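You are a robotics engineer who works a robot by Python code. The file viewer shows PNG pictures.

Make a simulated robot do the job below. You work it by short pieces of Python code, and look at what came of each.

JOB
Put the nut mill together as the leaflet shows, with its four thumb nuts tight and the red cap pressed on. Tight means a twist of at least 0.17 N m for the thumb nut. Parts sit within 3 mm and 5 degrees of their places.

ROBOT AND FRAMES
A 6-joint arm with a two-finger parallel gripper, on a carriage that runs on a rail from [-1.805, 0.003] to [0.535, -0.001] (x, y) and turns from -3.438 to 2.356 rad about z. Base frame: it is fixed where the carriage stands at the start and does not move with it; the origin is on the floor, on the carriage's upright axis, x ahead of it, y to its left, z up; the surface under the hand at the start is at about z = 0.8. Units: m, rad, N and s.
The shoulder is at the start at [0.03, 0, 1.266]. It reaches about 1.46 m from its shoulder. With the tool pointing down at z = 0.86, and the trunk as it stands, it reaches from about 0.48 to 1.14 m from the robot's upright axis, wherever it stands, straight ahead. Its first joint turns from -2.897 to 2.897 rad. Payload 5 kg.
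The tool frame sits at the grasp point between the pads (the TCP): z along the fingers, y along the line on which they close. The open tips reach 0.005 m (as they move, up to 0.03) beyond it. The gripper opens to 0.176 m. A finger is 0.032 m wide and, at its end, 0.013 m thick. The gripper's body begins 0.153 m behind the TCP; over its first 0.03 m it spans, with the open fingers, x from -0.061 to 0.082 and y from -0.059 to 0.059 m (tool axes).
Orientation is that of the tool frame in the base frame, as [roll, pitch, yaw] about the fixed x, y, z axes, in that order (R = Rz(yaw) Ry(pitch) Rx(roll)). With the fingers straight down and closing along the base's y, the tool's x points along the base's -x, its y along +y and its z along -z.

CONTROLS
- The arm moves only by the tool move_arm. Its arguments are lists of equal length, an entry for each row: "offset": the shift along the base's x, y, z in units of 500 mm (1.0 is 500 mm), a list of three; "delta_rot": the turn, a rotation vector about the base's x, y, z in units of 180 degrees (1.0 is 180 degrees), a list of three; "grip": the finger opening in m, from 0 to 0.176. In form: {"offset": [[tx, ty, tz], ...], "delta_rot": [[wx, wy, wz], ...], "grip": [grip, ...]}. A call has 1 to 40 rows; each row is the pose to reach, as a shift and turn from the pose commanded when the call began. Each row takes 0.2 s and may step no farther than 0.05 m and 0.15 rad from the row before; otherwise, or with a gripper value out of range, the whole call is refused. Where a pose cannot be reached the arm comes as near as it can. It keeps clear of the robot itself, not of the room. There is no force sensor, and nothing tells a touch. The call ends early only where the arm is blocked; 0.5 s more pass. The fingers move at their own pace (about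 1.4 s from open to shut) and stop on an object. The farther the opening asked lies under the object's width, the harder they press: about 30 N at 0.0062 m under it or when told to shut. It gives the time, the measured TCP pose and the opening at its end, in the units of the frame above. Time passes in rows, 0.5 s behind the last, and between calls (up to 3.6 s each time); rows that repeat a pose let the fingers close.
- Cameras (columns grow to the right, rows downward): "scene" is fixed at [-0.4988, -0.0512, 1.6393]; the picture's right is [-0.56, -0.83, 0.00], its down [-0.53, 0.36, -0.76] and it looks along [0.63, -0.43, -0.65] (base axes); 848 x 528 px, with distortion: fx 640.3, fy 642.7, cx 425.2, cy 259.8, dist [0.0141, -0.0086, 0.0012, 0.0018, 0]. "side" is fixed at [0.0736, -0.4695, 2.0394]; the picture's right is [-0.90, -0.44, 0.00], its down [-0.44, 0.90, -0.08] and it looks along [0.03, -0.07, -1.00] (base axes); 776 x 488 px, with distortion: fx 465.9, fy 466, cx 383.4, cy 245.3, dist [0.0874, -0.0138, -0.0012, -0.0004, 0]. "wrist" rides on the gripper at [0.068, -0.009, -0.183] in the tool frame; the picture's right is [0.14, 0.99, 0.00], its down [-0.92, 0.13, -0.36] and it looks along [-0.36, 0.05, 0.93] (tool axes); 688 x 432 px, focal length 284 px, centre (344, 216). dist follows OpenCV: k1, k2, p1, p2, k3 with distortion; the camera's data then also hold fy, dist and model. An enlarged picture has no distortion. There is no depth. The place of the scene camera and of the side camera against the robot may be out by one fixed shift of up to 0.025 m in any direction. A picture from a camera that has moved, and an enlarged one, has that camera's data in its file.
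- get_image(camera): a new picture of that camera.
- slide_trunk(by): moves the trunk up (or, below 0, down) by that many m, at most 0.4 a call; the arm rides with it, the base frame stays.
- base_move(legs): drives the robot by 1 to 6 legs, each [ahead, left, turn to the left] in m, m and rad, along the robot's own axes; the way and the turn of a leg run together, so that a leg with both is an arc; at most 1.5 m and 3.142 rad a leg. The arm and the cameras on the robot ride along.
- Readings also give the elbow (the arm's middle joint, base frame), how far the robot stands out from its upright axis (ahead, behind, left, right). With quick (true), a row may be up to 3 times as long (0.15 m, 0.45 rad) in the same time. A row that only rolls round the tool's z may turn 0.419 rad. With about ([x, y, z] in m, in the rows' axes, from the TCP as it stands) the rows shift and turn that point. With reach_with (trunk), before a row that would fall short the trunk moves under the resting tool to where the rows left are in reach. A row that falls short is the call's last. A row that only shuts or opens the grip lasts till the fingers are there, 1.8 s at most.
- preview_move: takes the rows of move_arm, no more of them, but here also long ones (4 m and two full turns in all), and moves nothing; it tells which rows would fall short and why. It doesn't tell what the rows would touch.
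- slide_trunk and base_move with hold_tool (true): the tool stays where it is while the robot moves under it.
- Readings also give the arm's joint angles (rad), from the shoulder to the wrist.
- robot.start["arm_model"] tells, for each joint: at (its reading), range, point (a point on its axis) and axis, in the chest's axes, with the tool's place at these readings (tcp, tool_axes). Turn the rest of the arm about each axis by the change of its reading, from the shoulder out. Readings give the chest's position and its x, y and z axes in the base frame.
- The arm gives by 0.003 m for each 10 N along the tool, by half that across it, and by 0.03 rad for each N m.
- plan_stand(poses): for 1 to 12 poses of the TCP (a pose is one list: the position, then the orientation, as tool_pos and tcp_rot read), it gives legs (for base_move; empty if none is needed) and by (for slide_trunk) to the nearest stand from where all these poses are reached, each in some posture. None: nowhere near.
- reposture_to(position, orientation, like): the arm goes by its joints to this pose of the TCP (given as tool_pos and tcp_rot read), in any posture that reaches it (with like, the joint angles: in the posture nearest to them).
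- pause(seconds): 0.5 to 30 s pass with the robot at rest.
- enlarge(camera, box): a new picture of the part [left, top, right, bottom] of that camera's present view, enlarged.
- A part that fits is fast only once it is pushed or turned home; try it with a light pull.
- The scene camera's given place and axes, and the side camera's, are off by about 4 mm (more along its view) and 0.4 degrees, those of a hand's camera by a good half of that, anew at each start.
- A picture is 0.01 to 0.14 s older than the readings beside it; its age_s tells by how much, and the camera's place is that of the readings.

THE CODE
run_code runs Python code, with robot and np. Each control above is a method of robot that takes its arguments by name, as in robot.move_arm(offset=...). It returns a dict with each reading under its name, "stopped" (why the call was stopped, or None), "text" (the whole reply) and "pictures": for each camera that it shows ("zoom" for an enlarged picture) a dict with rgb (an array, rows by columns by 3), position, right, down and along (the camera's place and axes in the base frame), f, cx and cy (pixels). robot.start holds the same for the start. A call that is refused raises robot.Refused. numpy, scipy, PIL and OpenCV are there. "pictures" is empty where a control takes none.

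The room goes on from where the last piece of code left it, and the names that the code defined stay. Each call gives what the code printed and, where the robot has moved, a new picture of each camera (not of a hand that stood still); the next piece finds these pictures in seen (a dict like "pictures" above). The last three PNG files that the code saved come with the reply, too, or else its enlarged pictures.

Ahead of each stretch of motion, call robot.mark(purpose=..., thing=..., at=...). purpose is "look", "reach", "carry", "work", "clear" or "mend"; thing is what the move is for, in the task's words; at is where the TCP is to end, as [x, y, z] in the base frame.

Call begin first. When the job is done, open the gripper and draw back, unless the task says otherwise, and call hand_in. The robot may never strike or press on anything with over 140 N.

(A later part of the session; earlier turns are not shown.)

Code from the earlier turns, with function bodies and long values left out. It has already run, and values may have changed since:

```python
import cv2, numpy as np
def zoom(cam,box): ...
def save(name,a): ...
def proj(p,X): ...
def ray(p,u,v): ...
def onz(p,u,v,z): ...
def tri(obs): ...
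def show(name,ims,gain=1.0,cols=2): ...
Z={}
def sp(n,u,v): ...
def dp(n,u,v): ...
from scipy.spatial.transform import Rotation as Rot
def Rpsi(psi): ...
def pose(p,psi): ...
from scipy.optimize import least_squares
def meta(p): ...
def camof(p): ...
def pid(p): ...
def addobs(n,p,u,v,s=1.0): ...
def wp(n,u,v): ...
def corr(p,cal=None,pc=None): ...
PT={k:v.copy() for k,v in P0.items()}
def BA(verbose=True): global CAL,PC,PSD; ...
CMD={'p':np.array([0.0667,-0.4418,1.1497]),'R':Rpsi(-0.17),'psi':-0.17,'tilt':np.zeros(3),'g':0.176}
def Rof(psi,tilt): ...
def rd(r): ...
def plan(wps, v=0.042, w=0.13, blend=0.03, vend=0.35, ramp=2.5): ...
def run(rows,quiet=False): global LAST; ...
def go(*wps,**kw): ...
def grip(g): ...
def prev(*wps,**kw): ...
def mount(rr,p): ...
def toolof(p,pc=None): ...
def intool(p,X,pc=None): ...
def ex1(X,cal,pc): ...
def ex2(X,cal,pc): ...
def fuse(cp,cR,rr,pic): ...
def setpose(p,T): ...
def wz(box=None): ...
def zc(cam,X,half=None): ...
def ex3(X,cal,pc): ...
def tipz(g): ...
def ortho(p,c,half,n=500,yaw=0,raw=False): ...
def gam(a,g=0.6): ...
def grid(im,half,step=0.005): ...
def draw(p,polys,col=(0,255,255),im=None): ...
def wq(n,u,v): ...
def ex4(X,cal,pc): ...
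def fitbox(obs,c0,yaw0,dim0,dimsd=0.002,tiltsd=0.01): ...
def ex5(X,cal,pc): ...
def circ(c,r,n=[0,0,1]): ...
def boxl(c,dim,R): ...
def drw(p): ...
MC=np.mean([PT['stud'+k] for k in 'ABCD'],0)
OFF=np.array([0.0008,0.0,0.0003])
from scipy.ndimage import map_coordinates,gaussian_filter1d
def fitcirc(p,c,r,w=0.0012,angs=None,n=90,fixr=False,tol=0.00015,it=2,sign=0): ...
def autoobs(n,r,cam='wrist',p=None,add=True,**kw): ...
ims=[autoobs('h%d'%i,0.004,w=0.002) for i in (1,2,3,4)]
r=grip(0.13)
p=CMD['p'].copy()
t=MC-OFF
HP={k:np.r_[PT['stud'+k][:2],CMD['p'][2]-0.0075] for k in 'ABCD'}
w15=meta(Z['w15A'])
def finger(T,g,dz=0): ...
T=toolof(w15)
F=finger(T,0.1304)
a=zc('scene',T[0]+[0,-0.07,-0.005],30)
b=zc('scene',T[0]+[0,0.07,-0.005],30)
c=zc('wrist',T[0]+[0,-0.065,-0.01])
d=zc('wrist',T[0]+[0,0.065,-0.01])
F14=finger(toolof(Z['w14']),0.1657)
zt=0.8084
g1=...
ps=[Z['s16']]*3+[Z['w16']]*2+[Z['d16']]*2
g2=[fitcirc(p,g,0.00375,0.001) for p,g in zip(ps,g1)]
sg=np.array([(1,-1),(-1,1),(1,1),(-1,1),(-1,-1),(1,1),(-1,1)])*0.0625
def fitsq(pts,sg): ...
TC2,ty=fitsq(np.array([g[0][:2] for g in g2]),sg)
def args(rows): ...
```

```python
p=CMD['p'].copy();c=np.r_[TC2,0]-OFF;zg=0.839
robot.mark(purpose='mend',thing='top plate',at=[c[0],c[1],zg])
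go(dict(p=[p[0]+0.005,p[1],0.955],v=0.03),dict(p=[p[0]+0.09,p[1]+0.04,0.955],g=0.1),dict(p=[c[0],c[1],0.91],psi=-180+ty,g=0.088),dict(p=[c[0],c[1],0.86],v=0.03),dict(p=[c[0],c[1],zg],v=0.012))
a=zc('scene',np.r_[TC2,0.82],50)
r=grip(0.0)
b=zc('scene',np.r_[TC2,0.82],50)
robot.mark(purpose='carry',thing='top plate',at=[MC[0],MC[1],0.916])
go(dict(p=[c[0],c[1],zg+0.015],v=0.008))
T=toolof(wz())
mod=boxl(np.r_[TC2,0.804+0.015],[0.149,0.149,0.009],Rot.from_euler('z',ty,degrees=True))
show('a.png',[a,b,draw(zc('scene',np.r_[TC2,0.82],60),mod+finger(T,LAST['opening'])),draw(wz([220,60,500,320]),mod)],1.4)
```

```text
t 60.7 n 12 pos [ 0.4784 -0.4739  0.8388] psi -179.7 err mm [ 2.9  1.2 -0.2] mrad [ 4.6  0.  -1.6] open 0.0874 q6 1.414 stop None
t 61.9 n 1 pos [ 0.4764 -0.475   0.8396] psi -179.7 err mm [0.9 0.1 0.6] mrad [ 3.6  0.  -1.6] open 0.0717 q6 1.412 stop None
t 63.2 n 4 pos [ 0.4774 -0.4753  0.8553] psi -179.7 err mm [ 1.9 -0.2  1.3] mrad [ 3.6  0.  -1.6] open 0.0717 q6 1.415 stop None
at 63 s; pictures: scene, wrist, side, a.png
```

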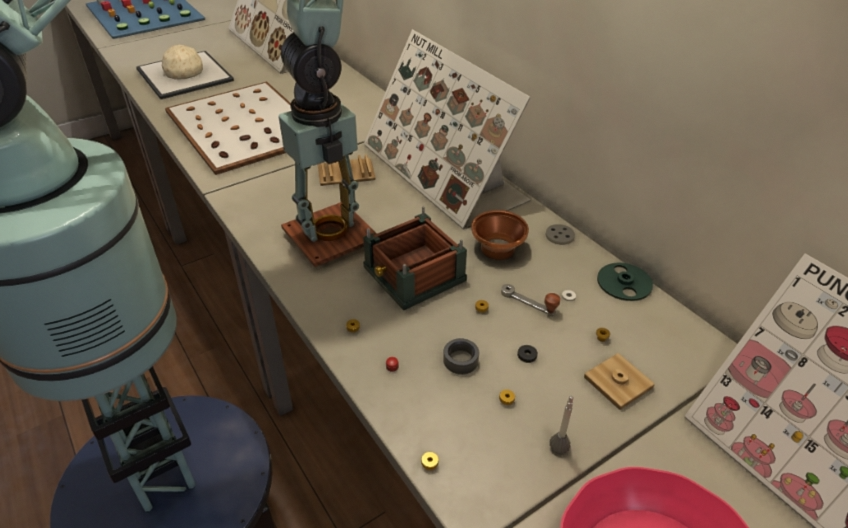

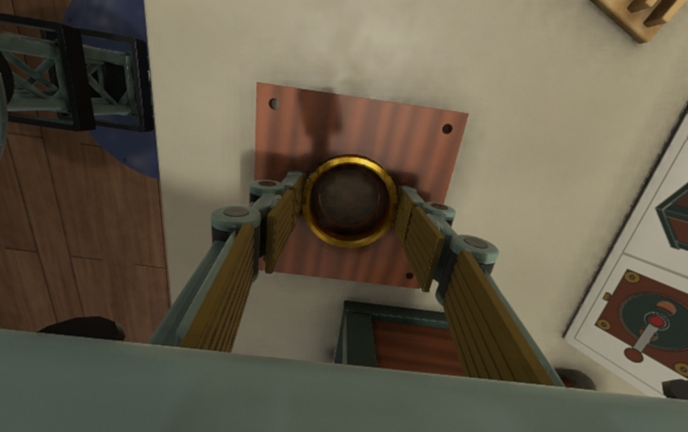

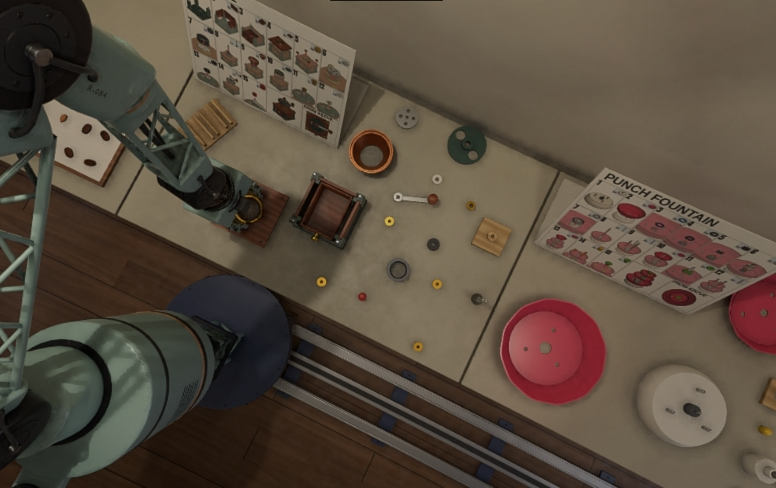

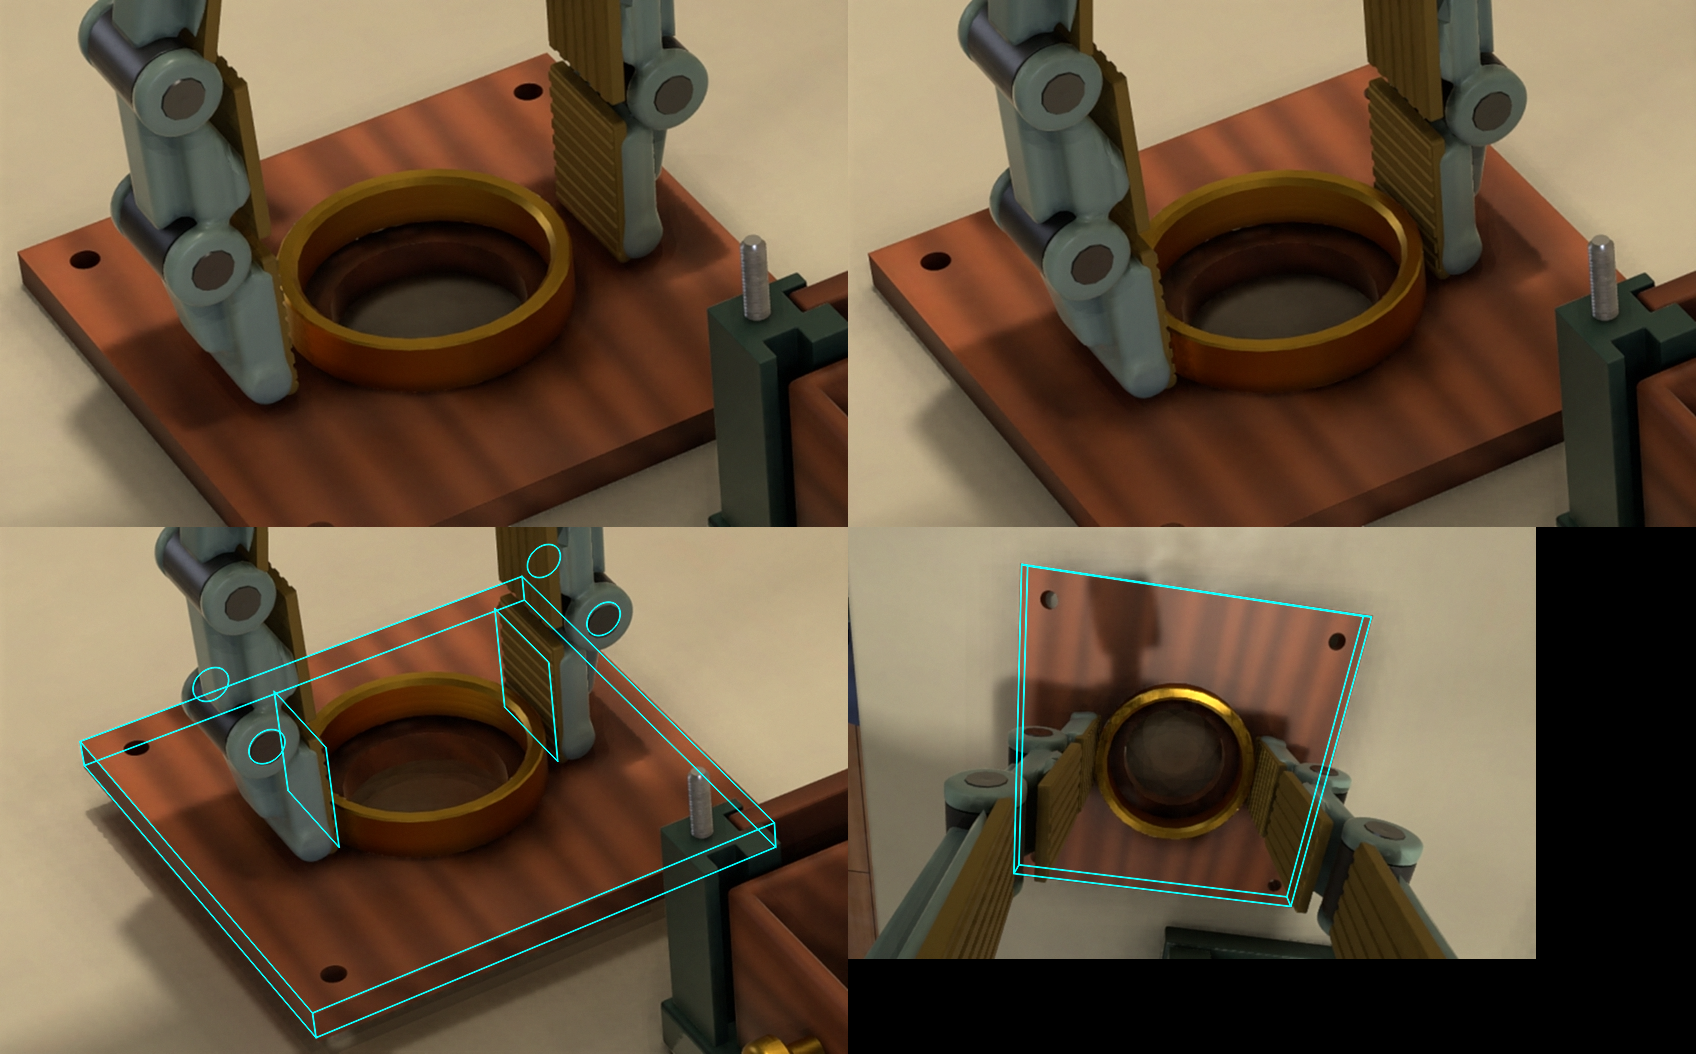

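```python
def holes_tool():
    out=[];T=toolof(wz())
    for s in [(1,-1),(1,1),(-1,1)]:
        g=T[0]+T[1]@np.array([s[0]*0.0625,s[1]*0.0625,0.0309]);p=zc('wrist',g);c,r,f=fitcirc(p,g,0.00375,0.002);out.append(np.r_[intool(p,c),r,f])
    return np.array(out)
print(holes_tool())
p=CMD['p'].copy();t=MC-OFF
robot.mark(purpose='carry',thing='top plate',at=[t[0],t[1],0.916])
go(dict(p=[p[0],p[1]-0.003,0.94],v=0.028),dict(p=[p[0]-0.03,p[1]-0.015,0.963],v=0.028),dict(p=[t[0]+0.015,t[1]+0.006,0.96],psi=-180.1,v=0.033),dict(p=[t[0],t[1],0.942],v=0.01),ramp=3.3)
print(holes_tool())
HP={k:np.r_[PT['stud'+k][:2],CMD['p'][2]-0.0306] for k in 'ABCD'}
for k in 'ABD': Z['w17'+k]=zc('wrist',HP[k],40)
Z['s17']=zc('scene',MC,80)
show('a.png',[gam(Z['w17'+k]['rgb'],0.65) for k in 'ABD']+[gam(Z['s17']['rgb'],0.7)])
```

```text
[[ 0.0618 -0.0628  0.0309  0.0038  0.9889]
 [ 0.0621  0.0624  0.0309  0.0038  1.    ]
 [-0.0632  0.0628  0.0309  0.0037  0.8889]]
t 66.2 n 14 pos [ 0.2881 -0.5613  0.9424] psi -180.1 err mm [ 0.6 -0.4  0.4] mrad [-0.6 -3.  -3.3] open 0.0001 q6 1.124 stop None
[[ 0.0631 -0.0603  0.0309  0.0019  0.4111]
 [ 0.063   0.063   0.0309  0.0039  0.3222]
 [-0.1059  0.0229  0.0308  0.0625  0.1778]]
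at 66 s; pictures: scene, wrist, side, a.png
```

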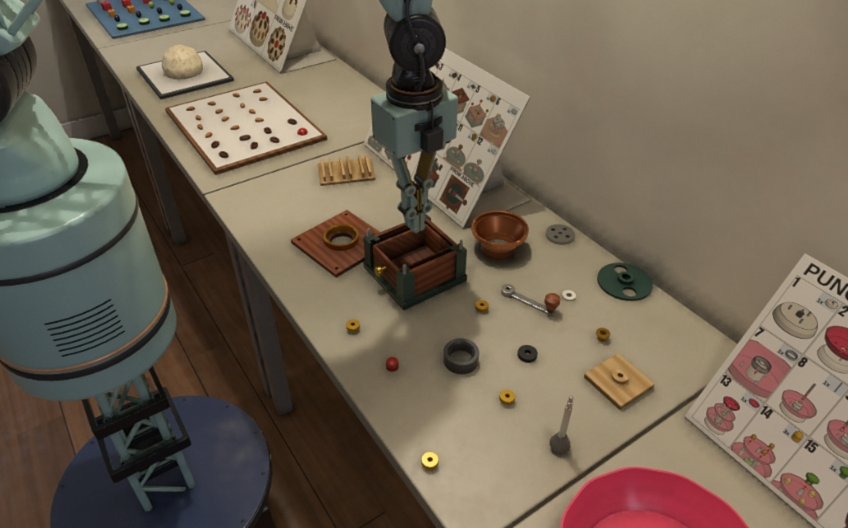

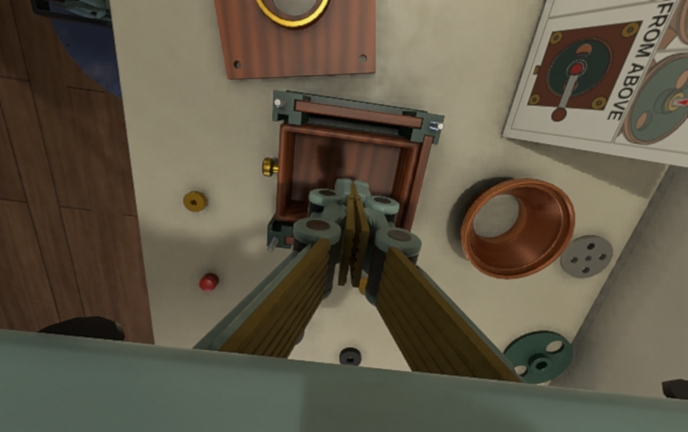

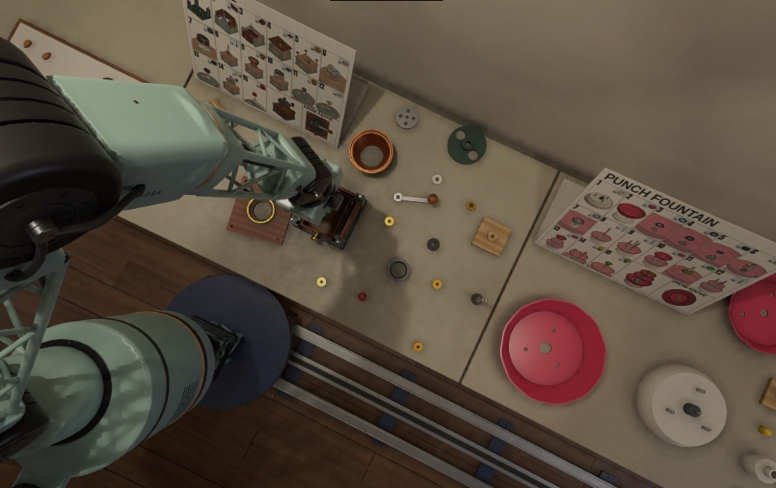

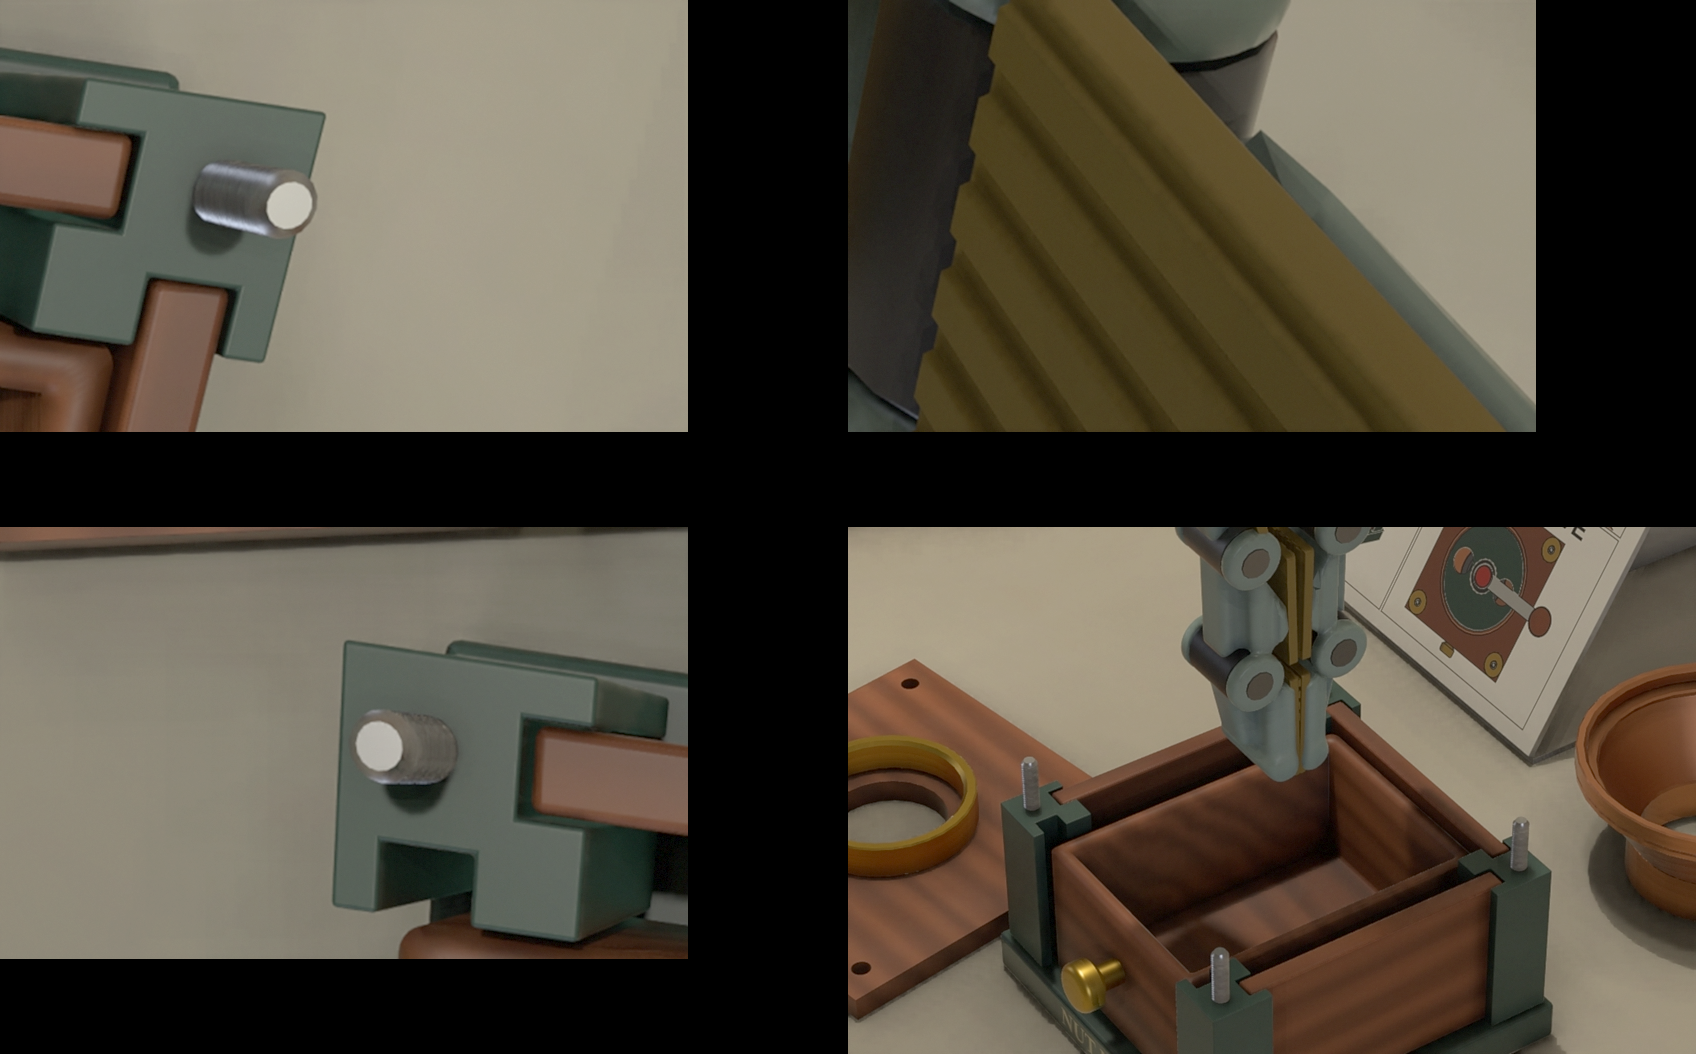

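```python
print(LAST['text'])
def j5(p,zs=1.2664):
    r=np.hypot(p[0]-0.5514,p[1]+0.002);dz=p[2]+0.333-zs;d=np.hypot(r,dz)
    a=np.degrees(np.arccos((d*d+0.4726**2-0.651**2)/(2*d*0.4726)))-np.degrees(np.arctan2(dz,r))
    return 90-a-5.47,d
print(j5(CMD['p']),np.degrees(LAST['joint angles'][5]))
sv=dict(CMD);CMD['p']=np.r_[TC2,0.854]-OFF*[1,1,0];CMD['psi']=-179.7;p=CMD['p'].copy()
rows=plan([dict(p=[p[0],p[1]-0.003,0.94],v=0.028),dict(p=[p[0]-0.03,p[1]-0.015,0.963],v=0.028),dict(p=[t[0]+0.015,t[1]+0.006,0.96],psi=-180.1,v=0.033),dict(p=[t[0],t[1],0.942],v=0.01)],ramp=3.3)
CMD.update(sv)
for x in rows: print(x[:5],np.round(j5(x),3),np.round(j5(x,1.10),3))
s=zc('scene',MC,75)
for k in 'ABCD': print(k,fitcirc(Z['w17'+k] if k in 'AD' else s,PT['stud'+k],0.0019,0.001)[0]-PT['stud'+k])
Z['s18']=zc('scene',[0.445,-0.483,0.81]);Z['d18']=zc('side',[0.445,-0.483,0.81]);Z['w18']=wz([200,0,400,125])
show('b.png',[Z['s18'],Z['d18'],Z['w18'],draw(s,[circ(PT['stud'+k],0.003) for k in 'ABCD'])],1.4)
```

```text
time: 66.2
tool_pos: [0.2881, -0.5613, 0.9424]
tcp_rot: [3.141, -0.003, -0.005]
opening: 0.0001
joint angles: [2.009, 0.726, 0.0, 2.178, 0.009, 0.239, 1.124]
elbow: [0.3525, -0.4225, 1.7221]
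joints allow a turn about the tool's z of: [1.92, -4.189]
trunk travel left (down, up): [-0.233, 0.117]
robot x, y, heading: [0.5181, -0.0011, -0.006]
stands out: [0.247, 2.557, 0.257, 0.627]
chest position: [0.5208, -0.0007, 1.2668]
chest axes: [[1.0, -0.003, 0.0001], [0.003, 1.0, 0.0001], [-0.0001, -0.0001, 1.0]]
(np.float64(13.436523675394454), np.float64(0.6180986439628229)) 13.693691303626675
[   0.4755   -0.4753    0.8607 -179.7       0.    ] [-9.758  0.485] [10.329  0.488]
[   0.4755   -0.476     0.8809 -179.7       0.    ] [-7.599  0.483] [13.16   0.493]
[   0.4755   -0.477     0.9081 -179.7       0.    ] [-4.504  0.482] [17.04   0.501]
[   0.4719   -0.4792    0.9334 -179.7       0.    ] [-1.256  0.484] [20.791  0.512]
[   0.4579   -0.4852    0.9524 -179.7031    0.    ] [1.94  0.493] [23.989  0.526]
[   0.4336   -0.4956    0.9611 -179.7392    0.    ] [4.574 0.508] [26.097  0.543]
[   0.4052   -0.5084    0.9622 -179.8129    0.    ] [6.669 0.528] [27.399  0.562]
[   0.3759   -0.5217    0.9615 -179.8949    0.    ] [8.708 0.549] [28.614  0.582]
[   0.3466   -0.5349    0.9609 -179.9768    0.    ] [10.807  0.572] [29.922  0.603]
[   0.3188   -0.5475    0.9599 -180.0535    0.    ] [12.798  0.594] [31.191  0.624]
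[   0.3011   -0.5554    0.956  -180.0946    0.    ] [13.759  0.608] [31.66   0.636]
[   0.2935   -0.5585    0.9491 -180.1       0.    ] [13.668  0.614] [31.28  0.64]
[   0.289    -0.5603    0.9438 -180.1       0.    ] [13.492  0.617] [30.912  0.642]
[   0.2875   -0.5609    0.942  -180.1       0.    ] [13.437  0.618] [30.792  0.642]
A [-0.  0.  0.]
B [ 0.0003 -0.0001  0.    ]
C [ 0.0006 -0.0003  0.    ]
D [-0.0001  0.0003  0.    ]
at 66 s; pictures: b.png
```

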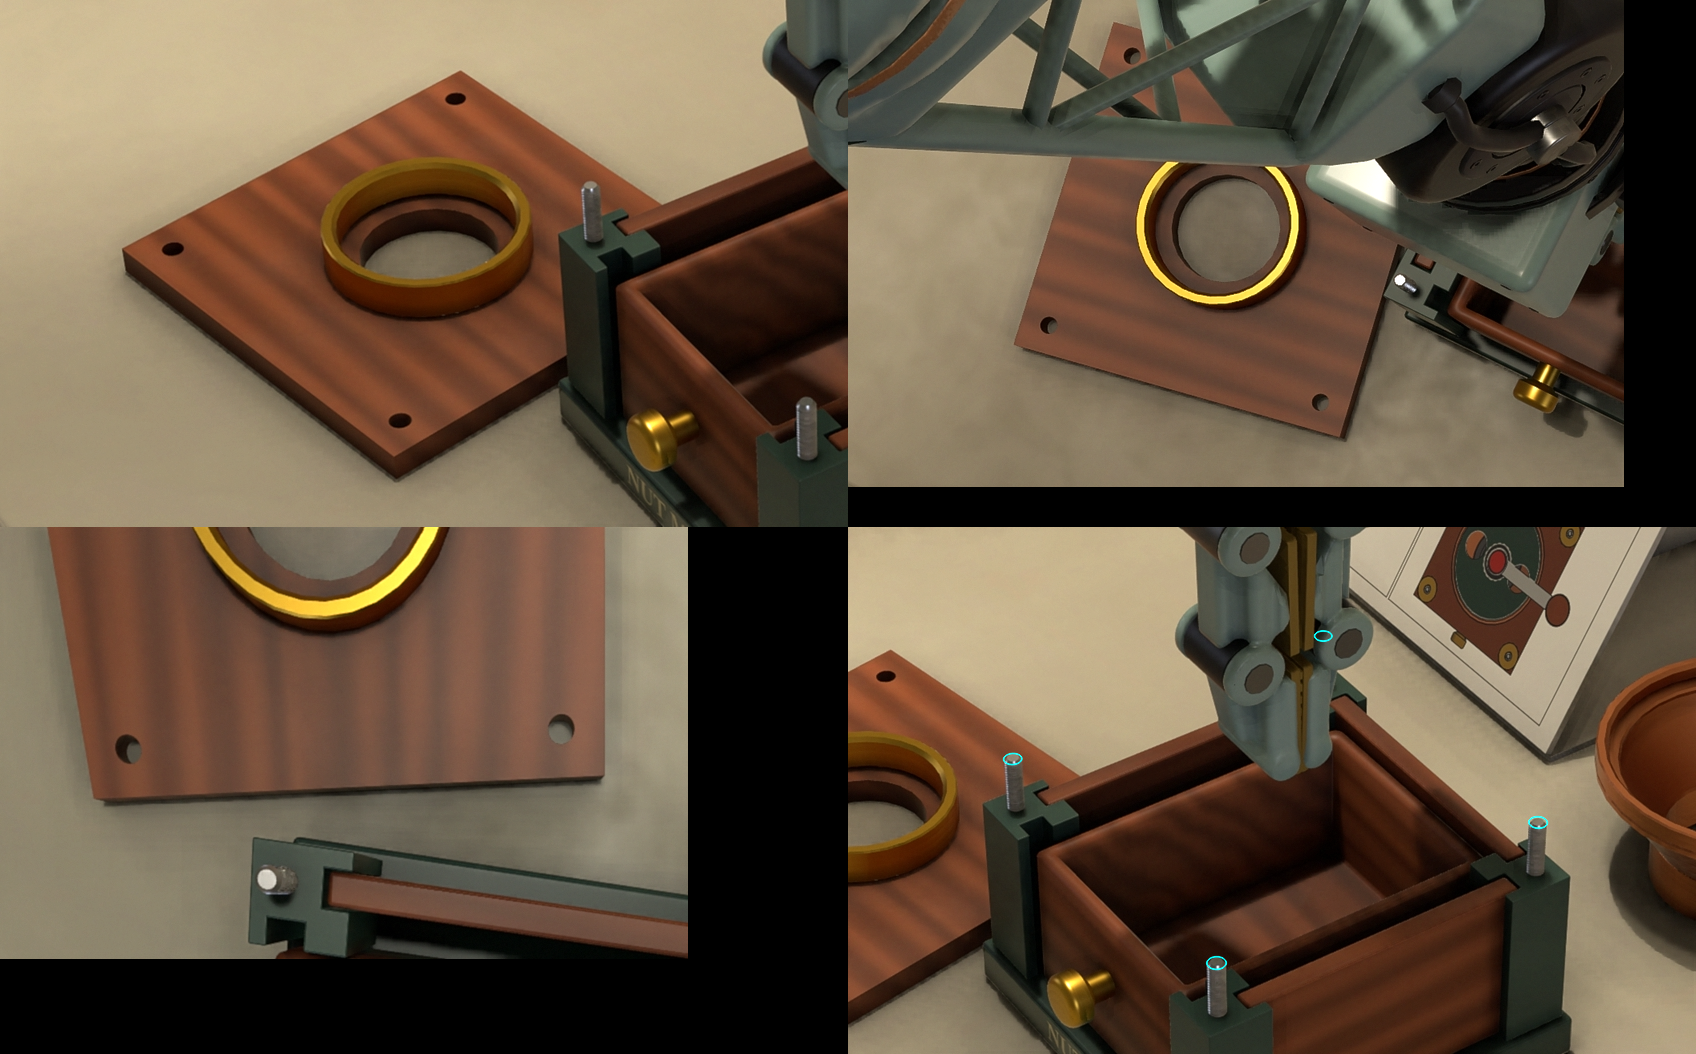

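```python
g1=[onz(corr(Z['s18']),*uv,zt) for uv in [(456,99),(400,420),(173,249)]]+[onz(corr(Z['w18']),*uv,zt) for uv in [(128,749-527),(561,729-527)]]+[onz(corr(Z['d18']),*uv,zt) for uv in [(1048-848,325),(1320-848,402)]]
ps=[Z['s18']]*3+[Z['w18']]*2+[Z['d18']]*2
g2=[fitcirc(p,g,0.00375,0.001) for p,g in zip(ps,g1)]
TC2,ty=fitsq(np.array([g[0][:2] for g in g2]),sg);print(TC2,ty)
for q in ([TC2[0],TC2[1],0.839],[0.2245,-0.389,0.83],[0.04,-0.883,0.83],[0.288,-0.56,1.08]): print(q,j5(q,1.066))
robot.mark(purpose='mend',thing='top plate',at=CMD['p'].tolist())
r=robot.slide_trunk(by=-0.2,hold_tool=True);print(r['text']);LAST=r
p,R=rd(r);print(p-CMD['p'],(R*CMD['R'].inv()).as_rotvec())
w=wz();
for k in 'AD':
    q=zc('wrist',PT['stud'+k]);print(k,fitcirc(q,PT['stud'+k],0.0019,0.0015)[0]-PT['stud'+k])
print(toolof(w)[0]-CMD['p'])
show('a.png',[draw(zc('scene',CMD['p'],35),finger((CMD['p']+OFF,CMD['R'].as_matrix()),0.0)),draw(q,[circ(PT['studD'],0.0019)])],1.4)
```

```text
res [-0.15  0.04 -0.18  0.17 -0.26  0.08  0.09 -0.09  0.08 -0.16  0.26 -0.06  0.16  0.01]
[ 0.4516 -0.4883] 10.05725888942953
[np.float64(0.4516182643880191), np.float64(-0.48829318729517207), 0.839] (np.float64(13.432876930023426), np.float64(0.50761546348731))
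[0.2245, -0.389, 0.83] (np.float64(13.101566248437479), np.float64(0.5157922159164482))
[0.04, -0.883, 0.83] (np.float64(61.05686325332469), np.float64(1.023279023531705))
[0.288, -0.56, 1.08] (np.float64(50.58645505544423), np.float64(0.7079212950604044))
time: 69.7
tool_pos: [0.2877, -0.5624, 0.9433]
tcp_rot: [3.139, -0.001, -0.005]
opening: 0.0001
joint angles: [2.007, 0.435, 0.0, 2.103, 0.002, 0.602, 1.133]
elbow: [0.4194, -0.2876, 1.6365]
trunk travel left (down, up): [-0.033, 0.317]
robot x, y, heading: [0.5181, -0.0011, -0.006]
stands out: [0.247, 2.557, 0.257, 0.631]
chest position: [0.5227, -0.0012, 1.0673]
chest axes: [[1.0, -0.003, 0.0], [0.003, 1.0, -0.0001], [0.0, 0.0001, 1.0]]
[ 0.0002 -0.0015  0.0013] [-0.0026 -0.001  -0.0033]
A [-0.0003 -0.0003  0.    ]
D [-0.0004 -0.      0.    ]
[ 0.0002 -0.0007  0.0009]
at 70 s; pictures: scene, wrist, side, a.png
```

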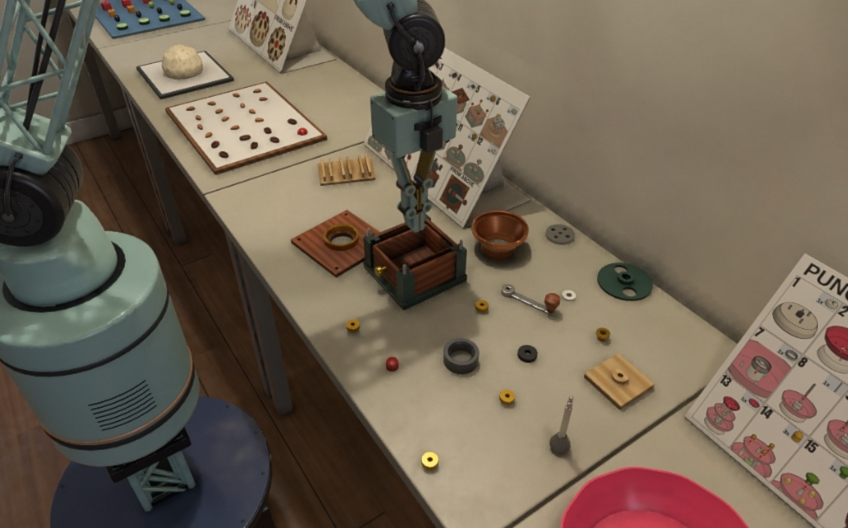

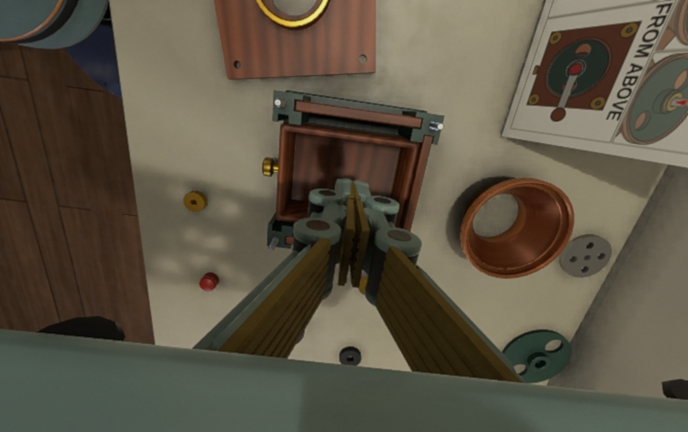

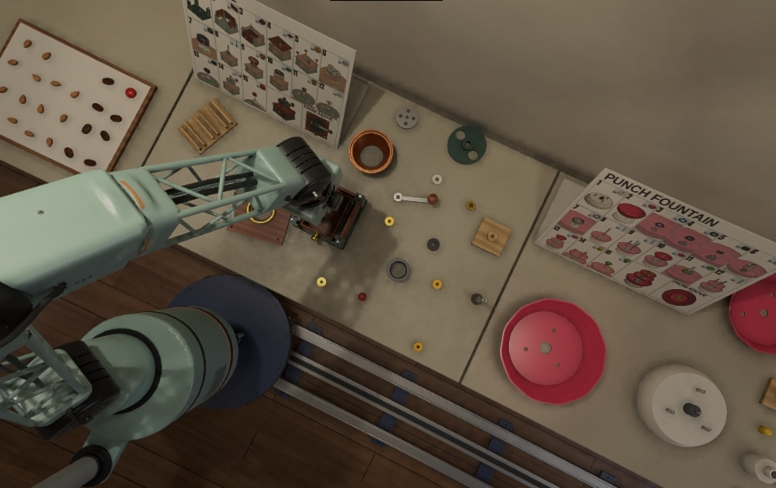

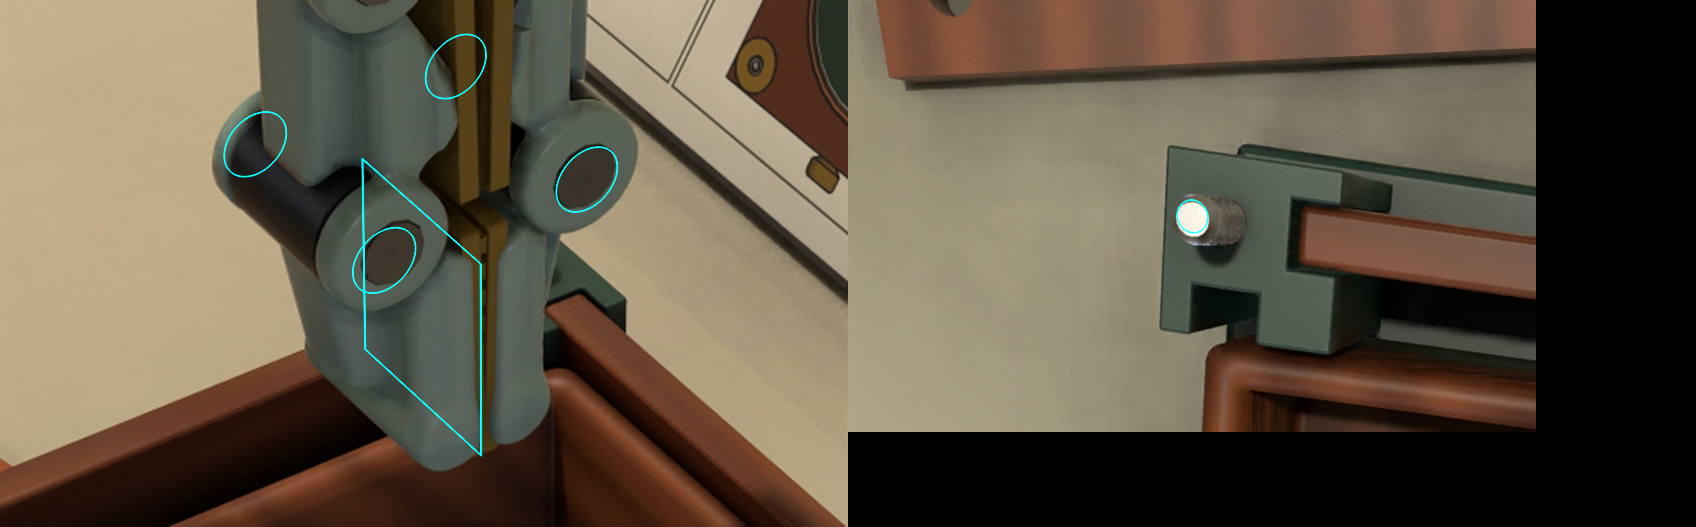

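```python
OFF=np.array([0.0007,-0.0005,0.0008])
p=CMD['p'].copy();c=np.r_[TC2,0]-OFF;zg=0.8385
robot.mark(purpose='mend',thing='top plate',at=[c[0],c[1],zg])
go(dict(p=[p[0]+0.02,p[1]+0.005,0.96],g=0.02,v=0.03),dict(p=[p[0]+0.1,p[1]+0.04,0.96],g=0.07),dict(p=[c[0],c[1],0.915],psi=-180+ty,g=0.088),dict(p=[c[0],c[1],0.86],v=0.03),dict(p=[c[0],c[1],zg],v=0.012))
r=grip(0.0)
print(holes_tool())
robot.mark(purpose='carry',thing='top plate',at=[MC[0],MC[1],0.916])
go(dict(p=[c[0],c[1],0.86],v=0.012),dict(p=[c[0],c[1],0.955],v=0.022))
print(holes_tool());print(LAST['joint angles'])
```

```text
t 72.1 n 11 pos [ 0.4523 -0.4882  0.8388] psi -169.9 err mm [ 1.4 -0.4  0.3] mrad [ 0.1  3.1 -6.5] open 0.0881 q6 1.204 stop None
t 73.4 n 1 pos [ 0.4524 -0.4882  0.8391] psi -169.9 err mm [ 1.5 -0.4  0.6] mrad [-0.8  0.9  5.5] open 0.0715 q6 1.192 stop None
[[ 0.063  -0.0627  0.0309  0.0038  0.8778]
 [ 0.0628  0.0626  0.0309  0.0038  1.    ]
 [-0.0624  0.0624  0.0309  0.0038  0.8778]]
t 75.5 n 8 pos [ 0.4522 -0.4885  0.9548] psi -169.9 err mm [ 1.3 -0.7 -0.2] mrad [1.6 0.3 2.5] open 0.0715 q6 1.192 stop None
[[ 0.063  -0.0626  0.0309  0.0038  0.8556]
 [ 0.0628  0.0626  0.0309  0.0038  0.9333]
 [-0.0624  0.0624  0.0309  0.0037  1.    ]]
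[1.77, 0.29, 0.0, 2.344, -0.002, 0.51, 1.192]
at 75 s; pictures: scene, wrist, side, 288_zoom.png, 290_zoom.png, 292_zoom.png
```

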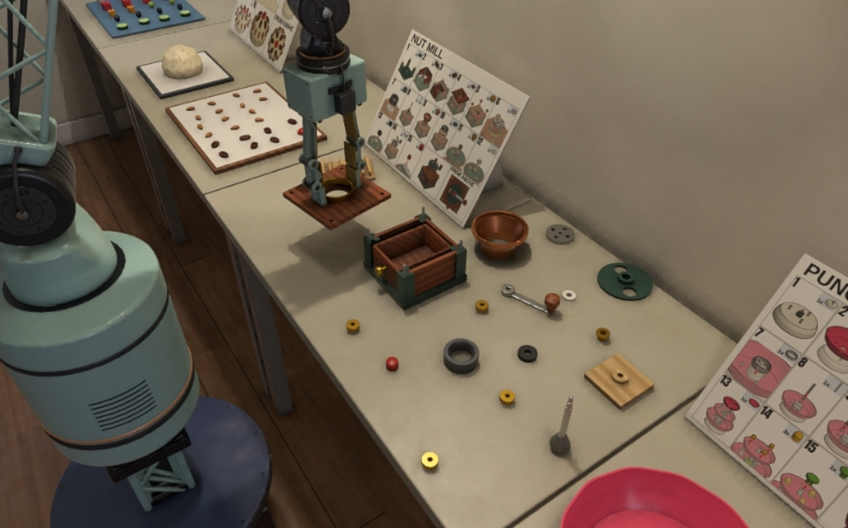

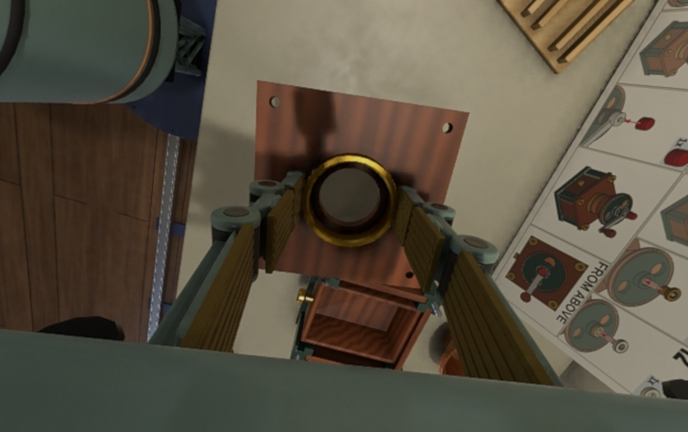

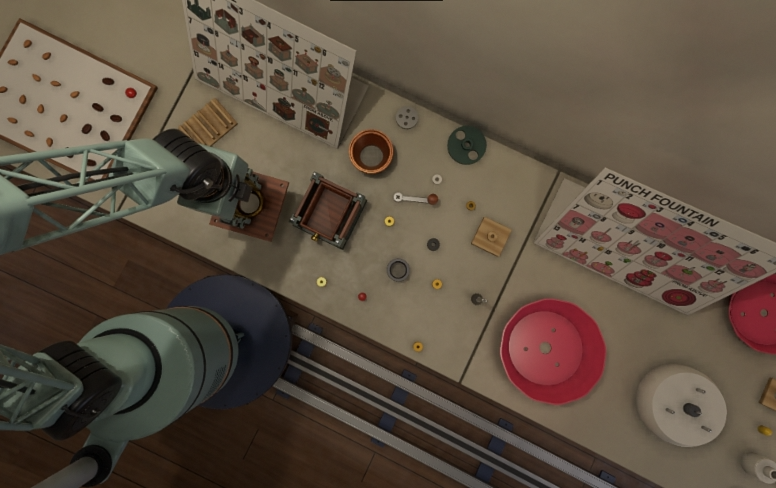

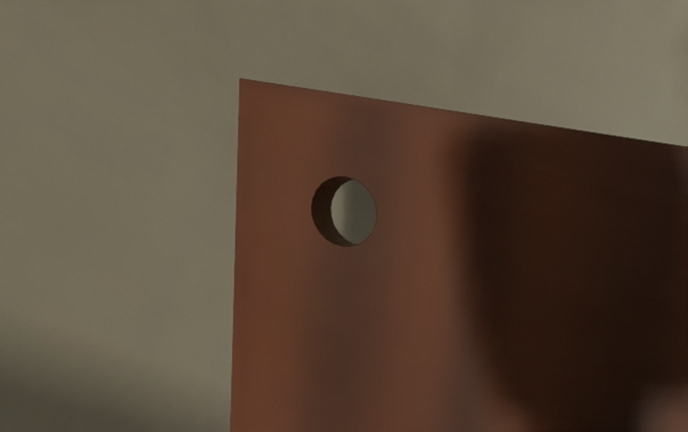

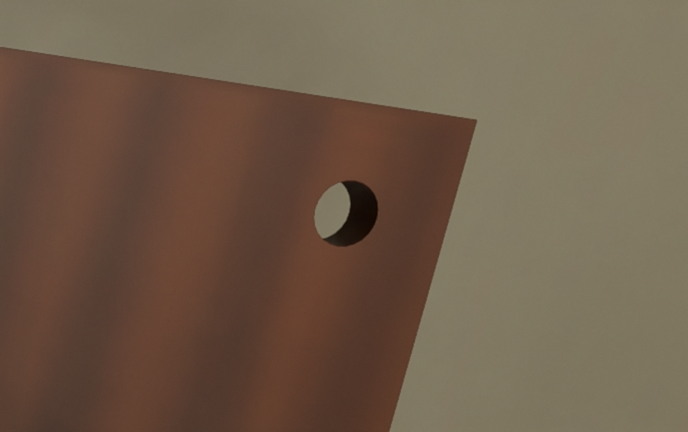

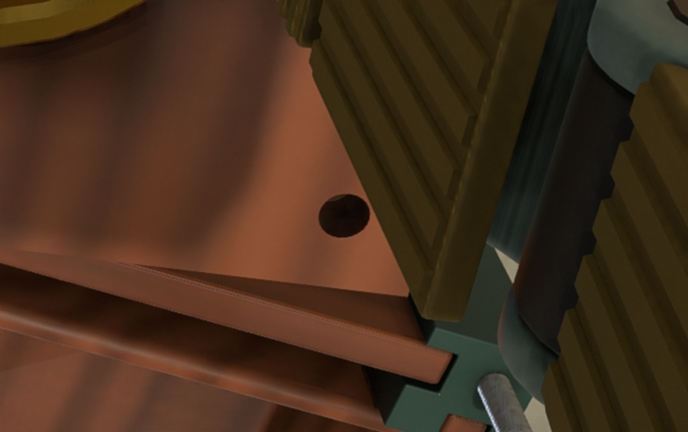

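```python
p=CMD['p'].copy();t=MC-OFF
robot.mark(purpose='carry',thing='top plate',at=[t[0],t[1],0.916])
go(dict(p=[t[0]+0.012,t[1]+0.005,0.955],psi=-180.1,v=0.025),dict(p=[t[0],t[1],0.94],v=0.008),ramp=3.3)
H=holes_tool();print(H)
HP={k:np.r_[PT['stud'+k][:2],CMD['p'][2]-0.0301] for k in 'ABCD'}
for k in 'AD': Z['w17'+k]=zc('wrist',HP[k],30)
Z['s17']=zc('scene',MC,80)
show('a.png',[gam(Z['w17'+k]['rgb'],0.65) for k in 'AD']+[gam(Z['s17']['rgb'],0.7),zc('side',MC)['rgb']])
```

```text
t 78.4 n 12 pos [ 0.2885 -0.5606  0.9406] psi -180.1 err mm [ 0.9 -0.2  0.6] mrad [-4.6  2.  -1.3] open 0.0715 q6 1.134 stop None
[[ 0.063  -0.0626  0.0309  0.0038  0.8556]
 [ 0.0628  0.0626  0.0309  0.0038  0.7889]
 [-0.0625  0.0624  0.0309  0.0037  0.8556]]
at 78 s; pictures: scene, wrist, side, a.png
```

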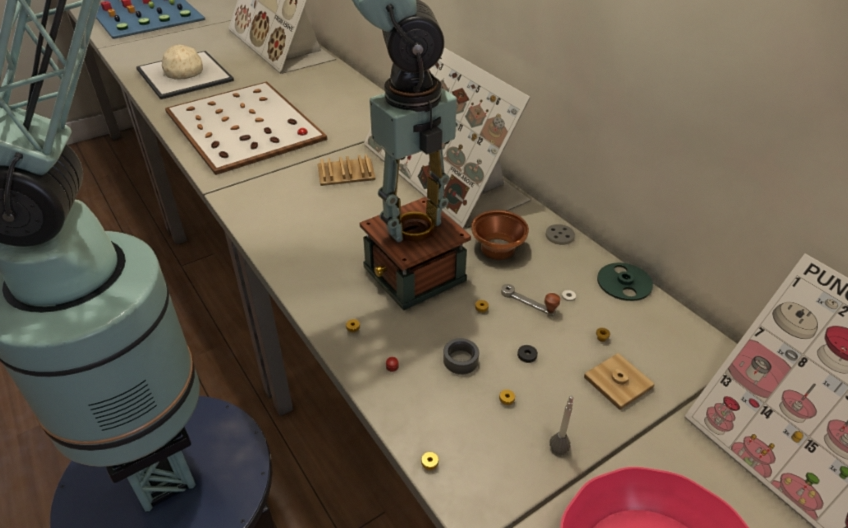

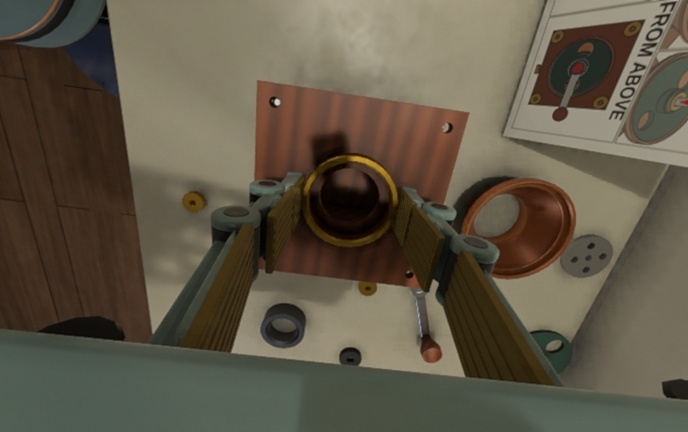

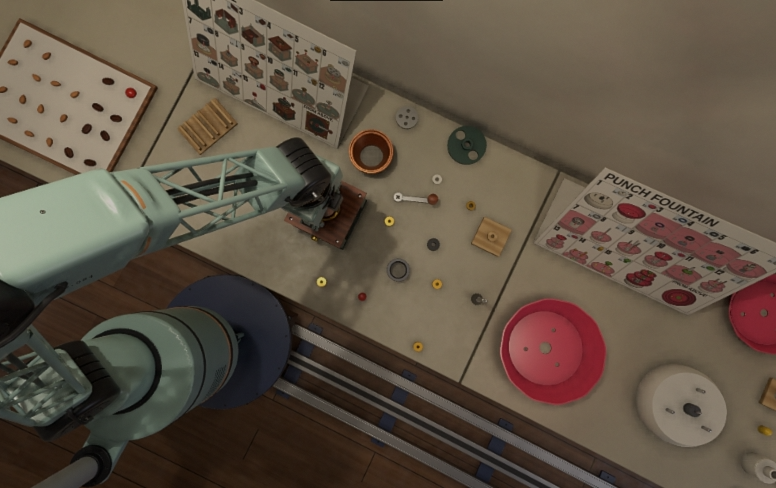

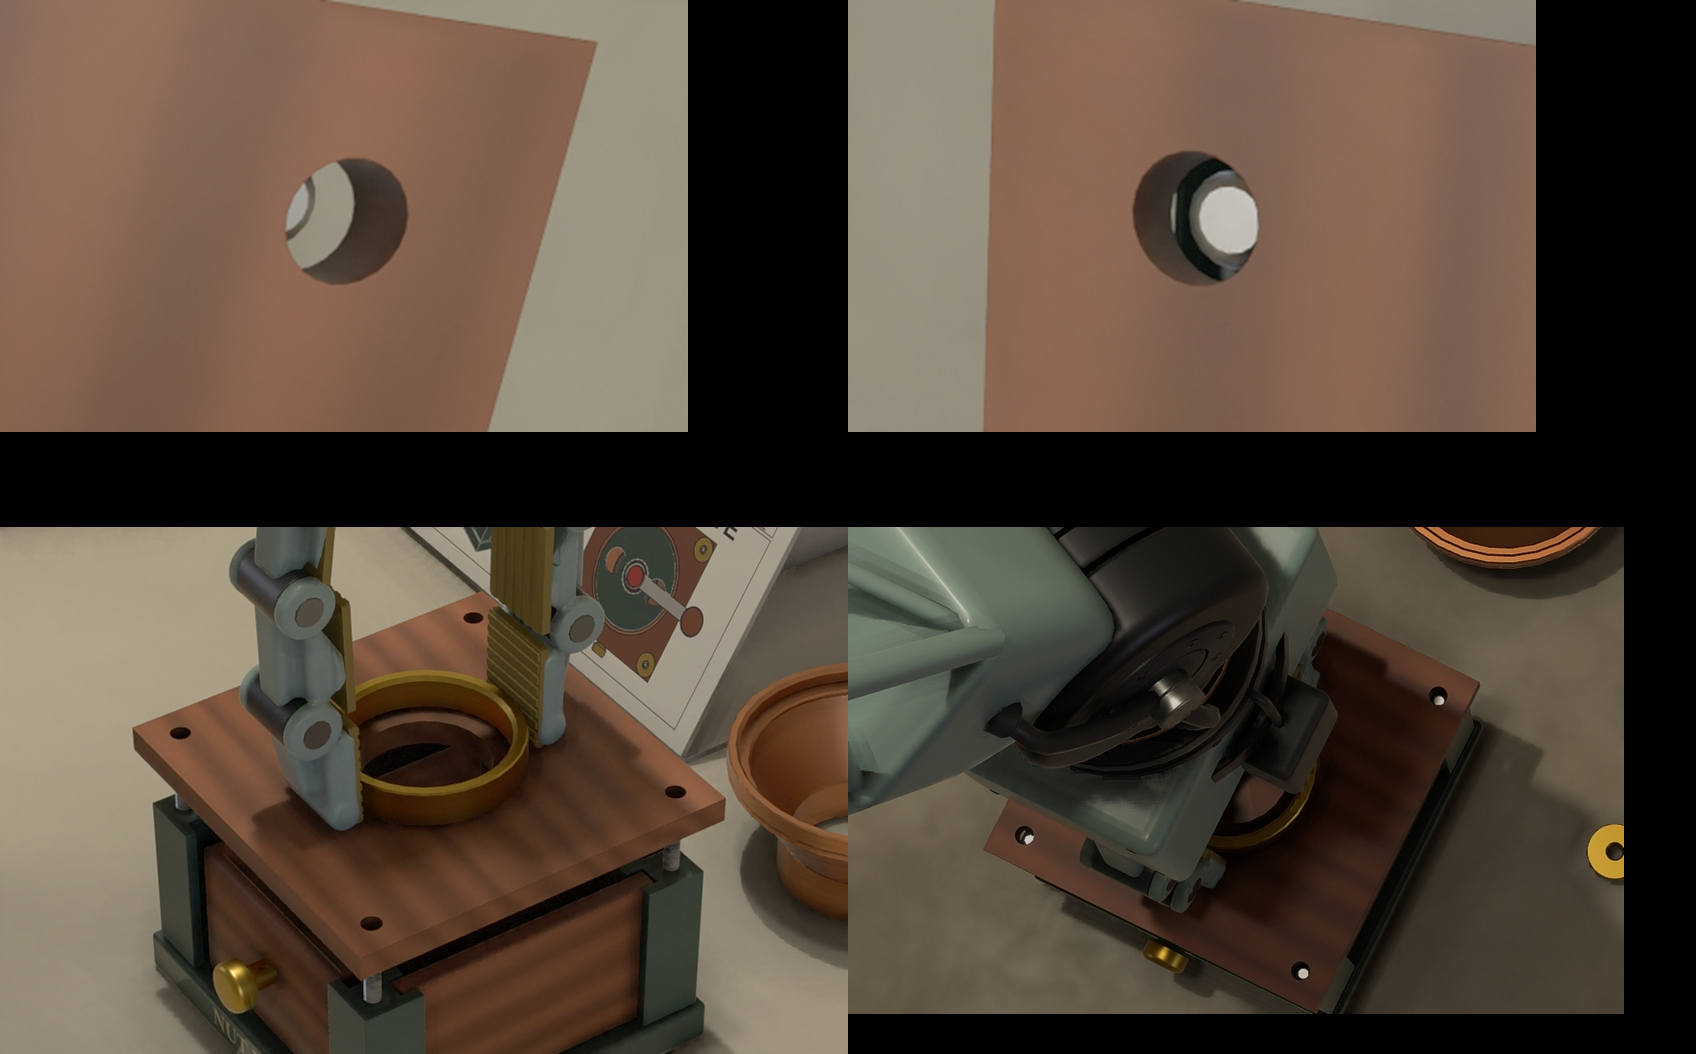

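```python
dz=zc('side',MC);res=[]
for k in 'BCD':
    o=[]
    for p in (Z['s17'],dz):
        c,r,f=fitcirc(p,HP[k],0.00375,0.0015,sign=1);u,v=proj(corr(p),c)[0];o.append((corr(p),u,v));print(k,camof(p),np.round((c-HP[k])*1000,2),round(r*1000,2),round(f,2))
    X,e=tri(o);print('  tri',np.round((X-HP[k])*1000,2),e)
for k in 'AD':
    p=Z['w17'+k];c,r,f=fitcirc(p,HP[k],0.00375,0.0015);print(k,'wrist hole',np.round((c-HP[k])*1000,2),f)
c,r,f=fitcirc(Z['w17D'],PT['studD'],0.002,0.0008);print('studD in wrist',np.round((c-PT['studD'])*1000,2),r,f)
c=onz(corr(Z['w17A']),308,201,PT['studA'][2]);print(np.round((c-PT['studA'])*1000,2))
```

```text
B scene [-0.09 -0.1   0.  ] 3.57 1.0
B side [-0.12 -0.03  0.  ] 3.71 0.76
  tri [-0.14 -0.03  0.06] [1.856346459560534e-05, 1.8563464595962713e-05]
C scene [-0.13  0.03  0.  ] 3.62 1.0
C side [ 0.2  -0.23  0.  ] 3.73 0.82
  tri [ 0.26 -0.23 -0.4 ] [1.2239475485207738e-05, 1.2239475485144389e-05]
D scene [-0.61 -0.16  0.  ] 3.57 1.0
D side [-0.2  -0.48  0.  ] 3.74 0.77
  tri [-0.08 -0.48 -0.47] [2.4807889656746535e-05, 2.4807889656875413e-05]
A wrist hole [-0.32 -0.27  0.  ] 0.9
D wrist hole [-0.12 -0.17  0.  ] 0.8444444444444444
studD in wrist [-0.17  0.54  0.  ] 0.0019748244444786683 1.0
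[ 0.3  -1.98  0.  ]
at 78 s; pictures: 309_zoom.png
```

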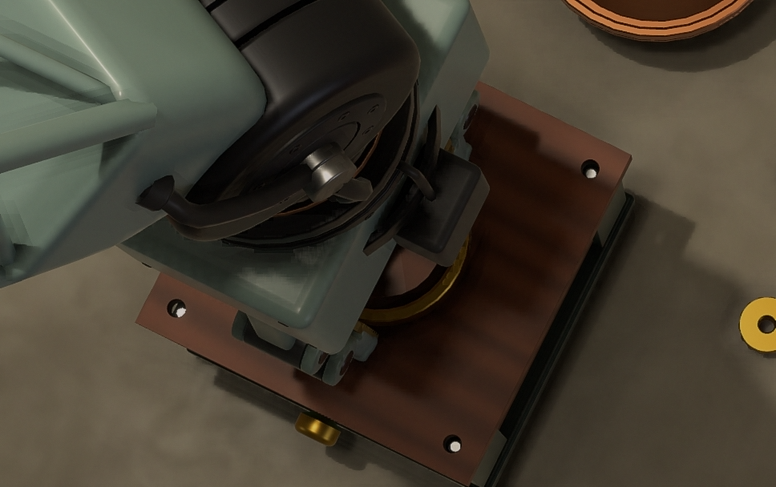

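```python
p=CMD['p']+[0.0,0.0003,0]
robot.mark(purpose='carry',thing='top plate',at=[p[0],p[1],0.9153])
go(dict(p=[p[0],p[1],0.932],v=0.003),dict(p=[p[0],p[1],0.9153],v=0.005))
print(holes_tool())
Z['s19']=zc('scene',MC,80)
for k in 'AD': Z['w19'+k]=zc('wrist',PT['stud'+k],40)
show('a.png',[gam(Z['w19'+k]['rgb'],0.65) for k in 'AD']+[gam(Z['s19']['rgb'],0.7),zc('side',MC)['rgb']])
```

```text
t 80.2 n 8 pos [ 0.2868 -0.5608  0.9164] psi -180.1 err mm [-0.8 -0.7  1.1] mrad [ 0.4  1.  -3.3] open 0.0715 q6 1.134 stop None
[[ 0.063  -0.0626  0.0309  0.0038  0.5667]
 [ 0.0629  0.0625  0.0309  0.0037  0.5222]
 [-0.0622  0.0628  0.0309  0.0031  0.4889]]
at 80 s; pictures: scene, wrist, side, a.png
```

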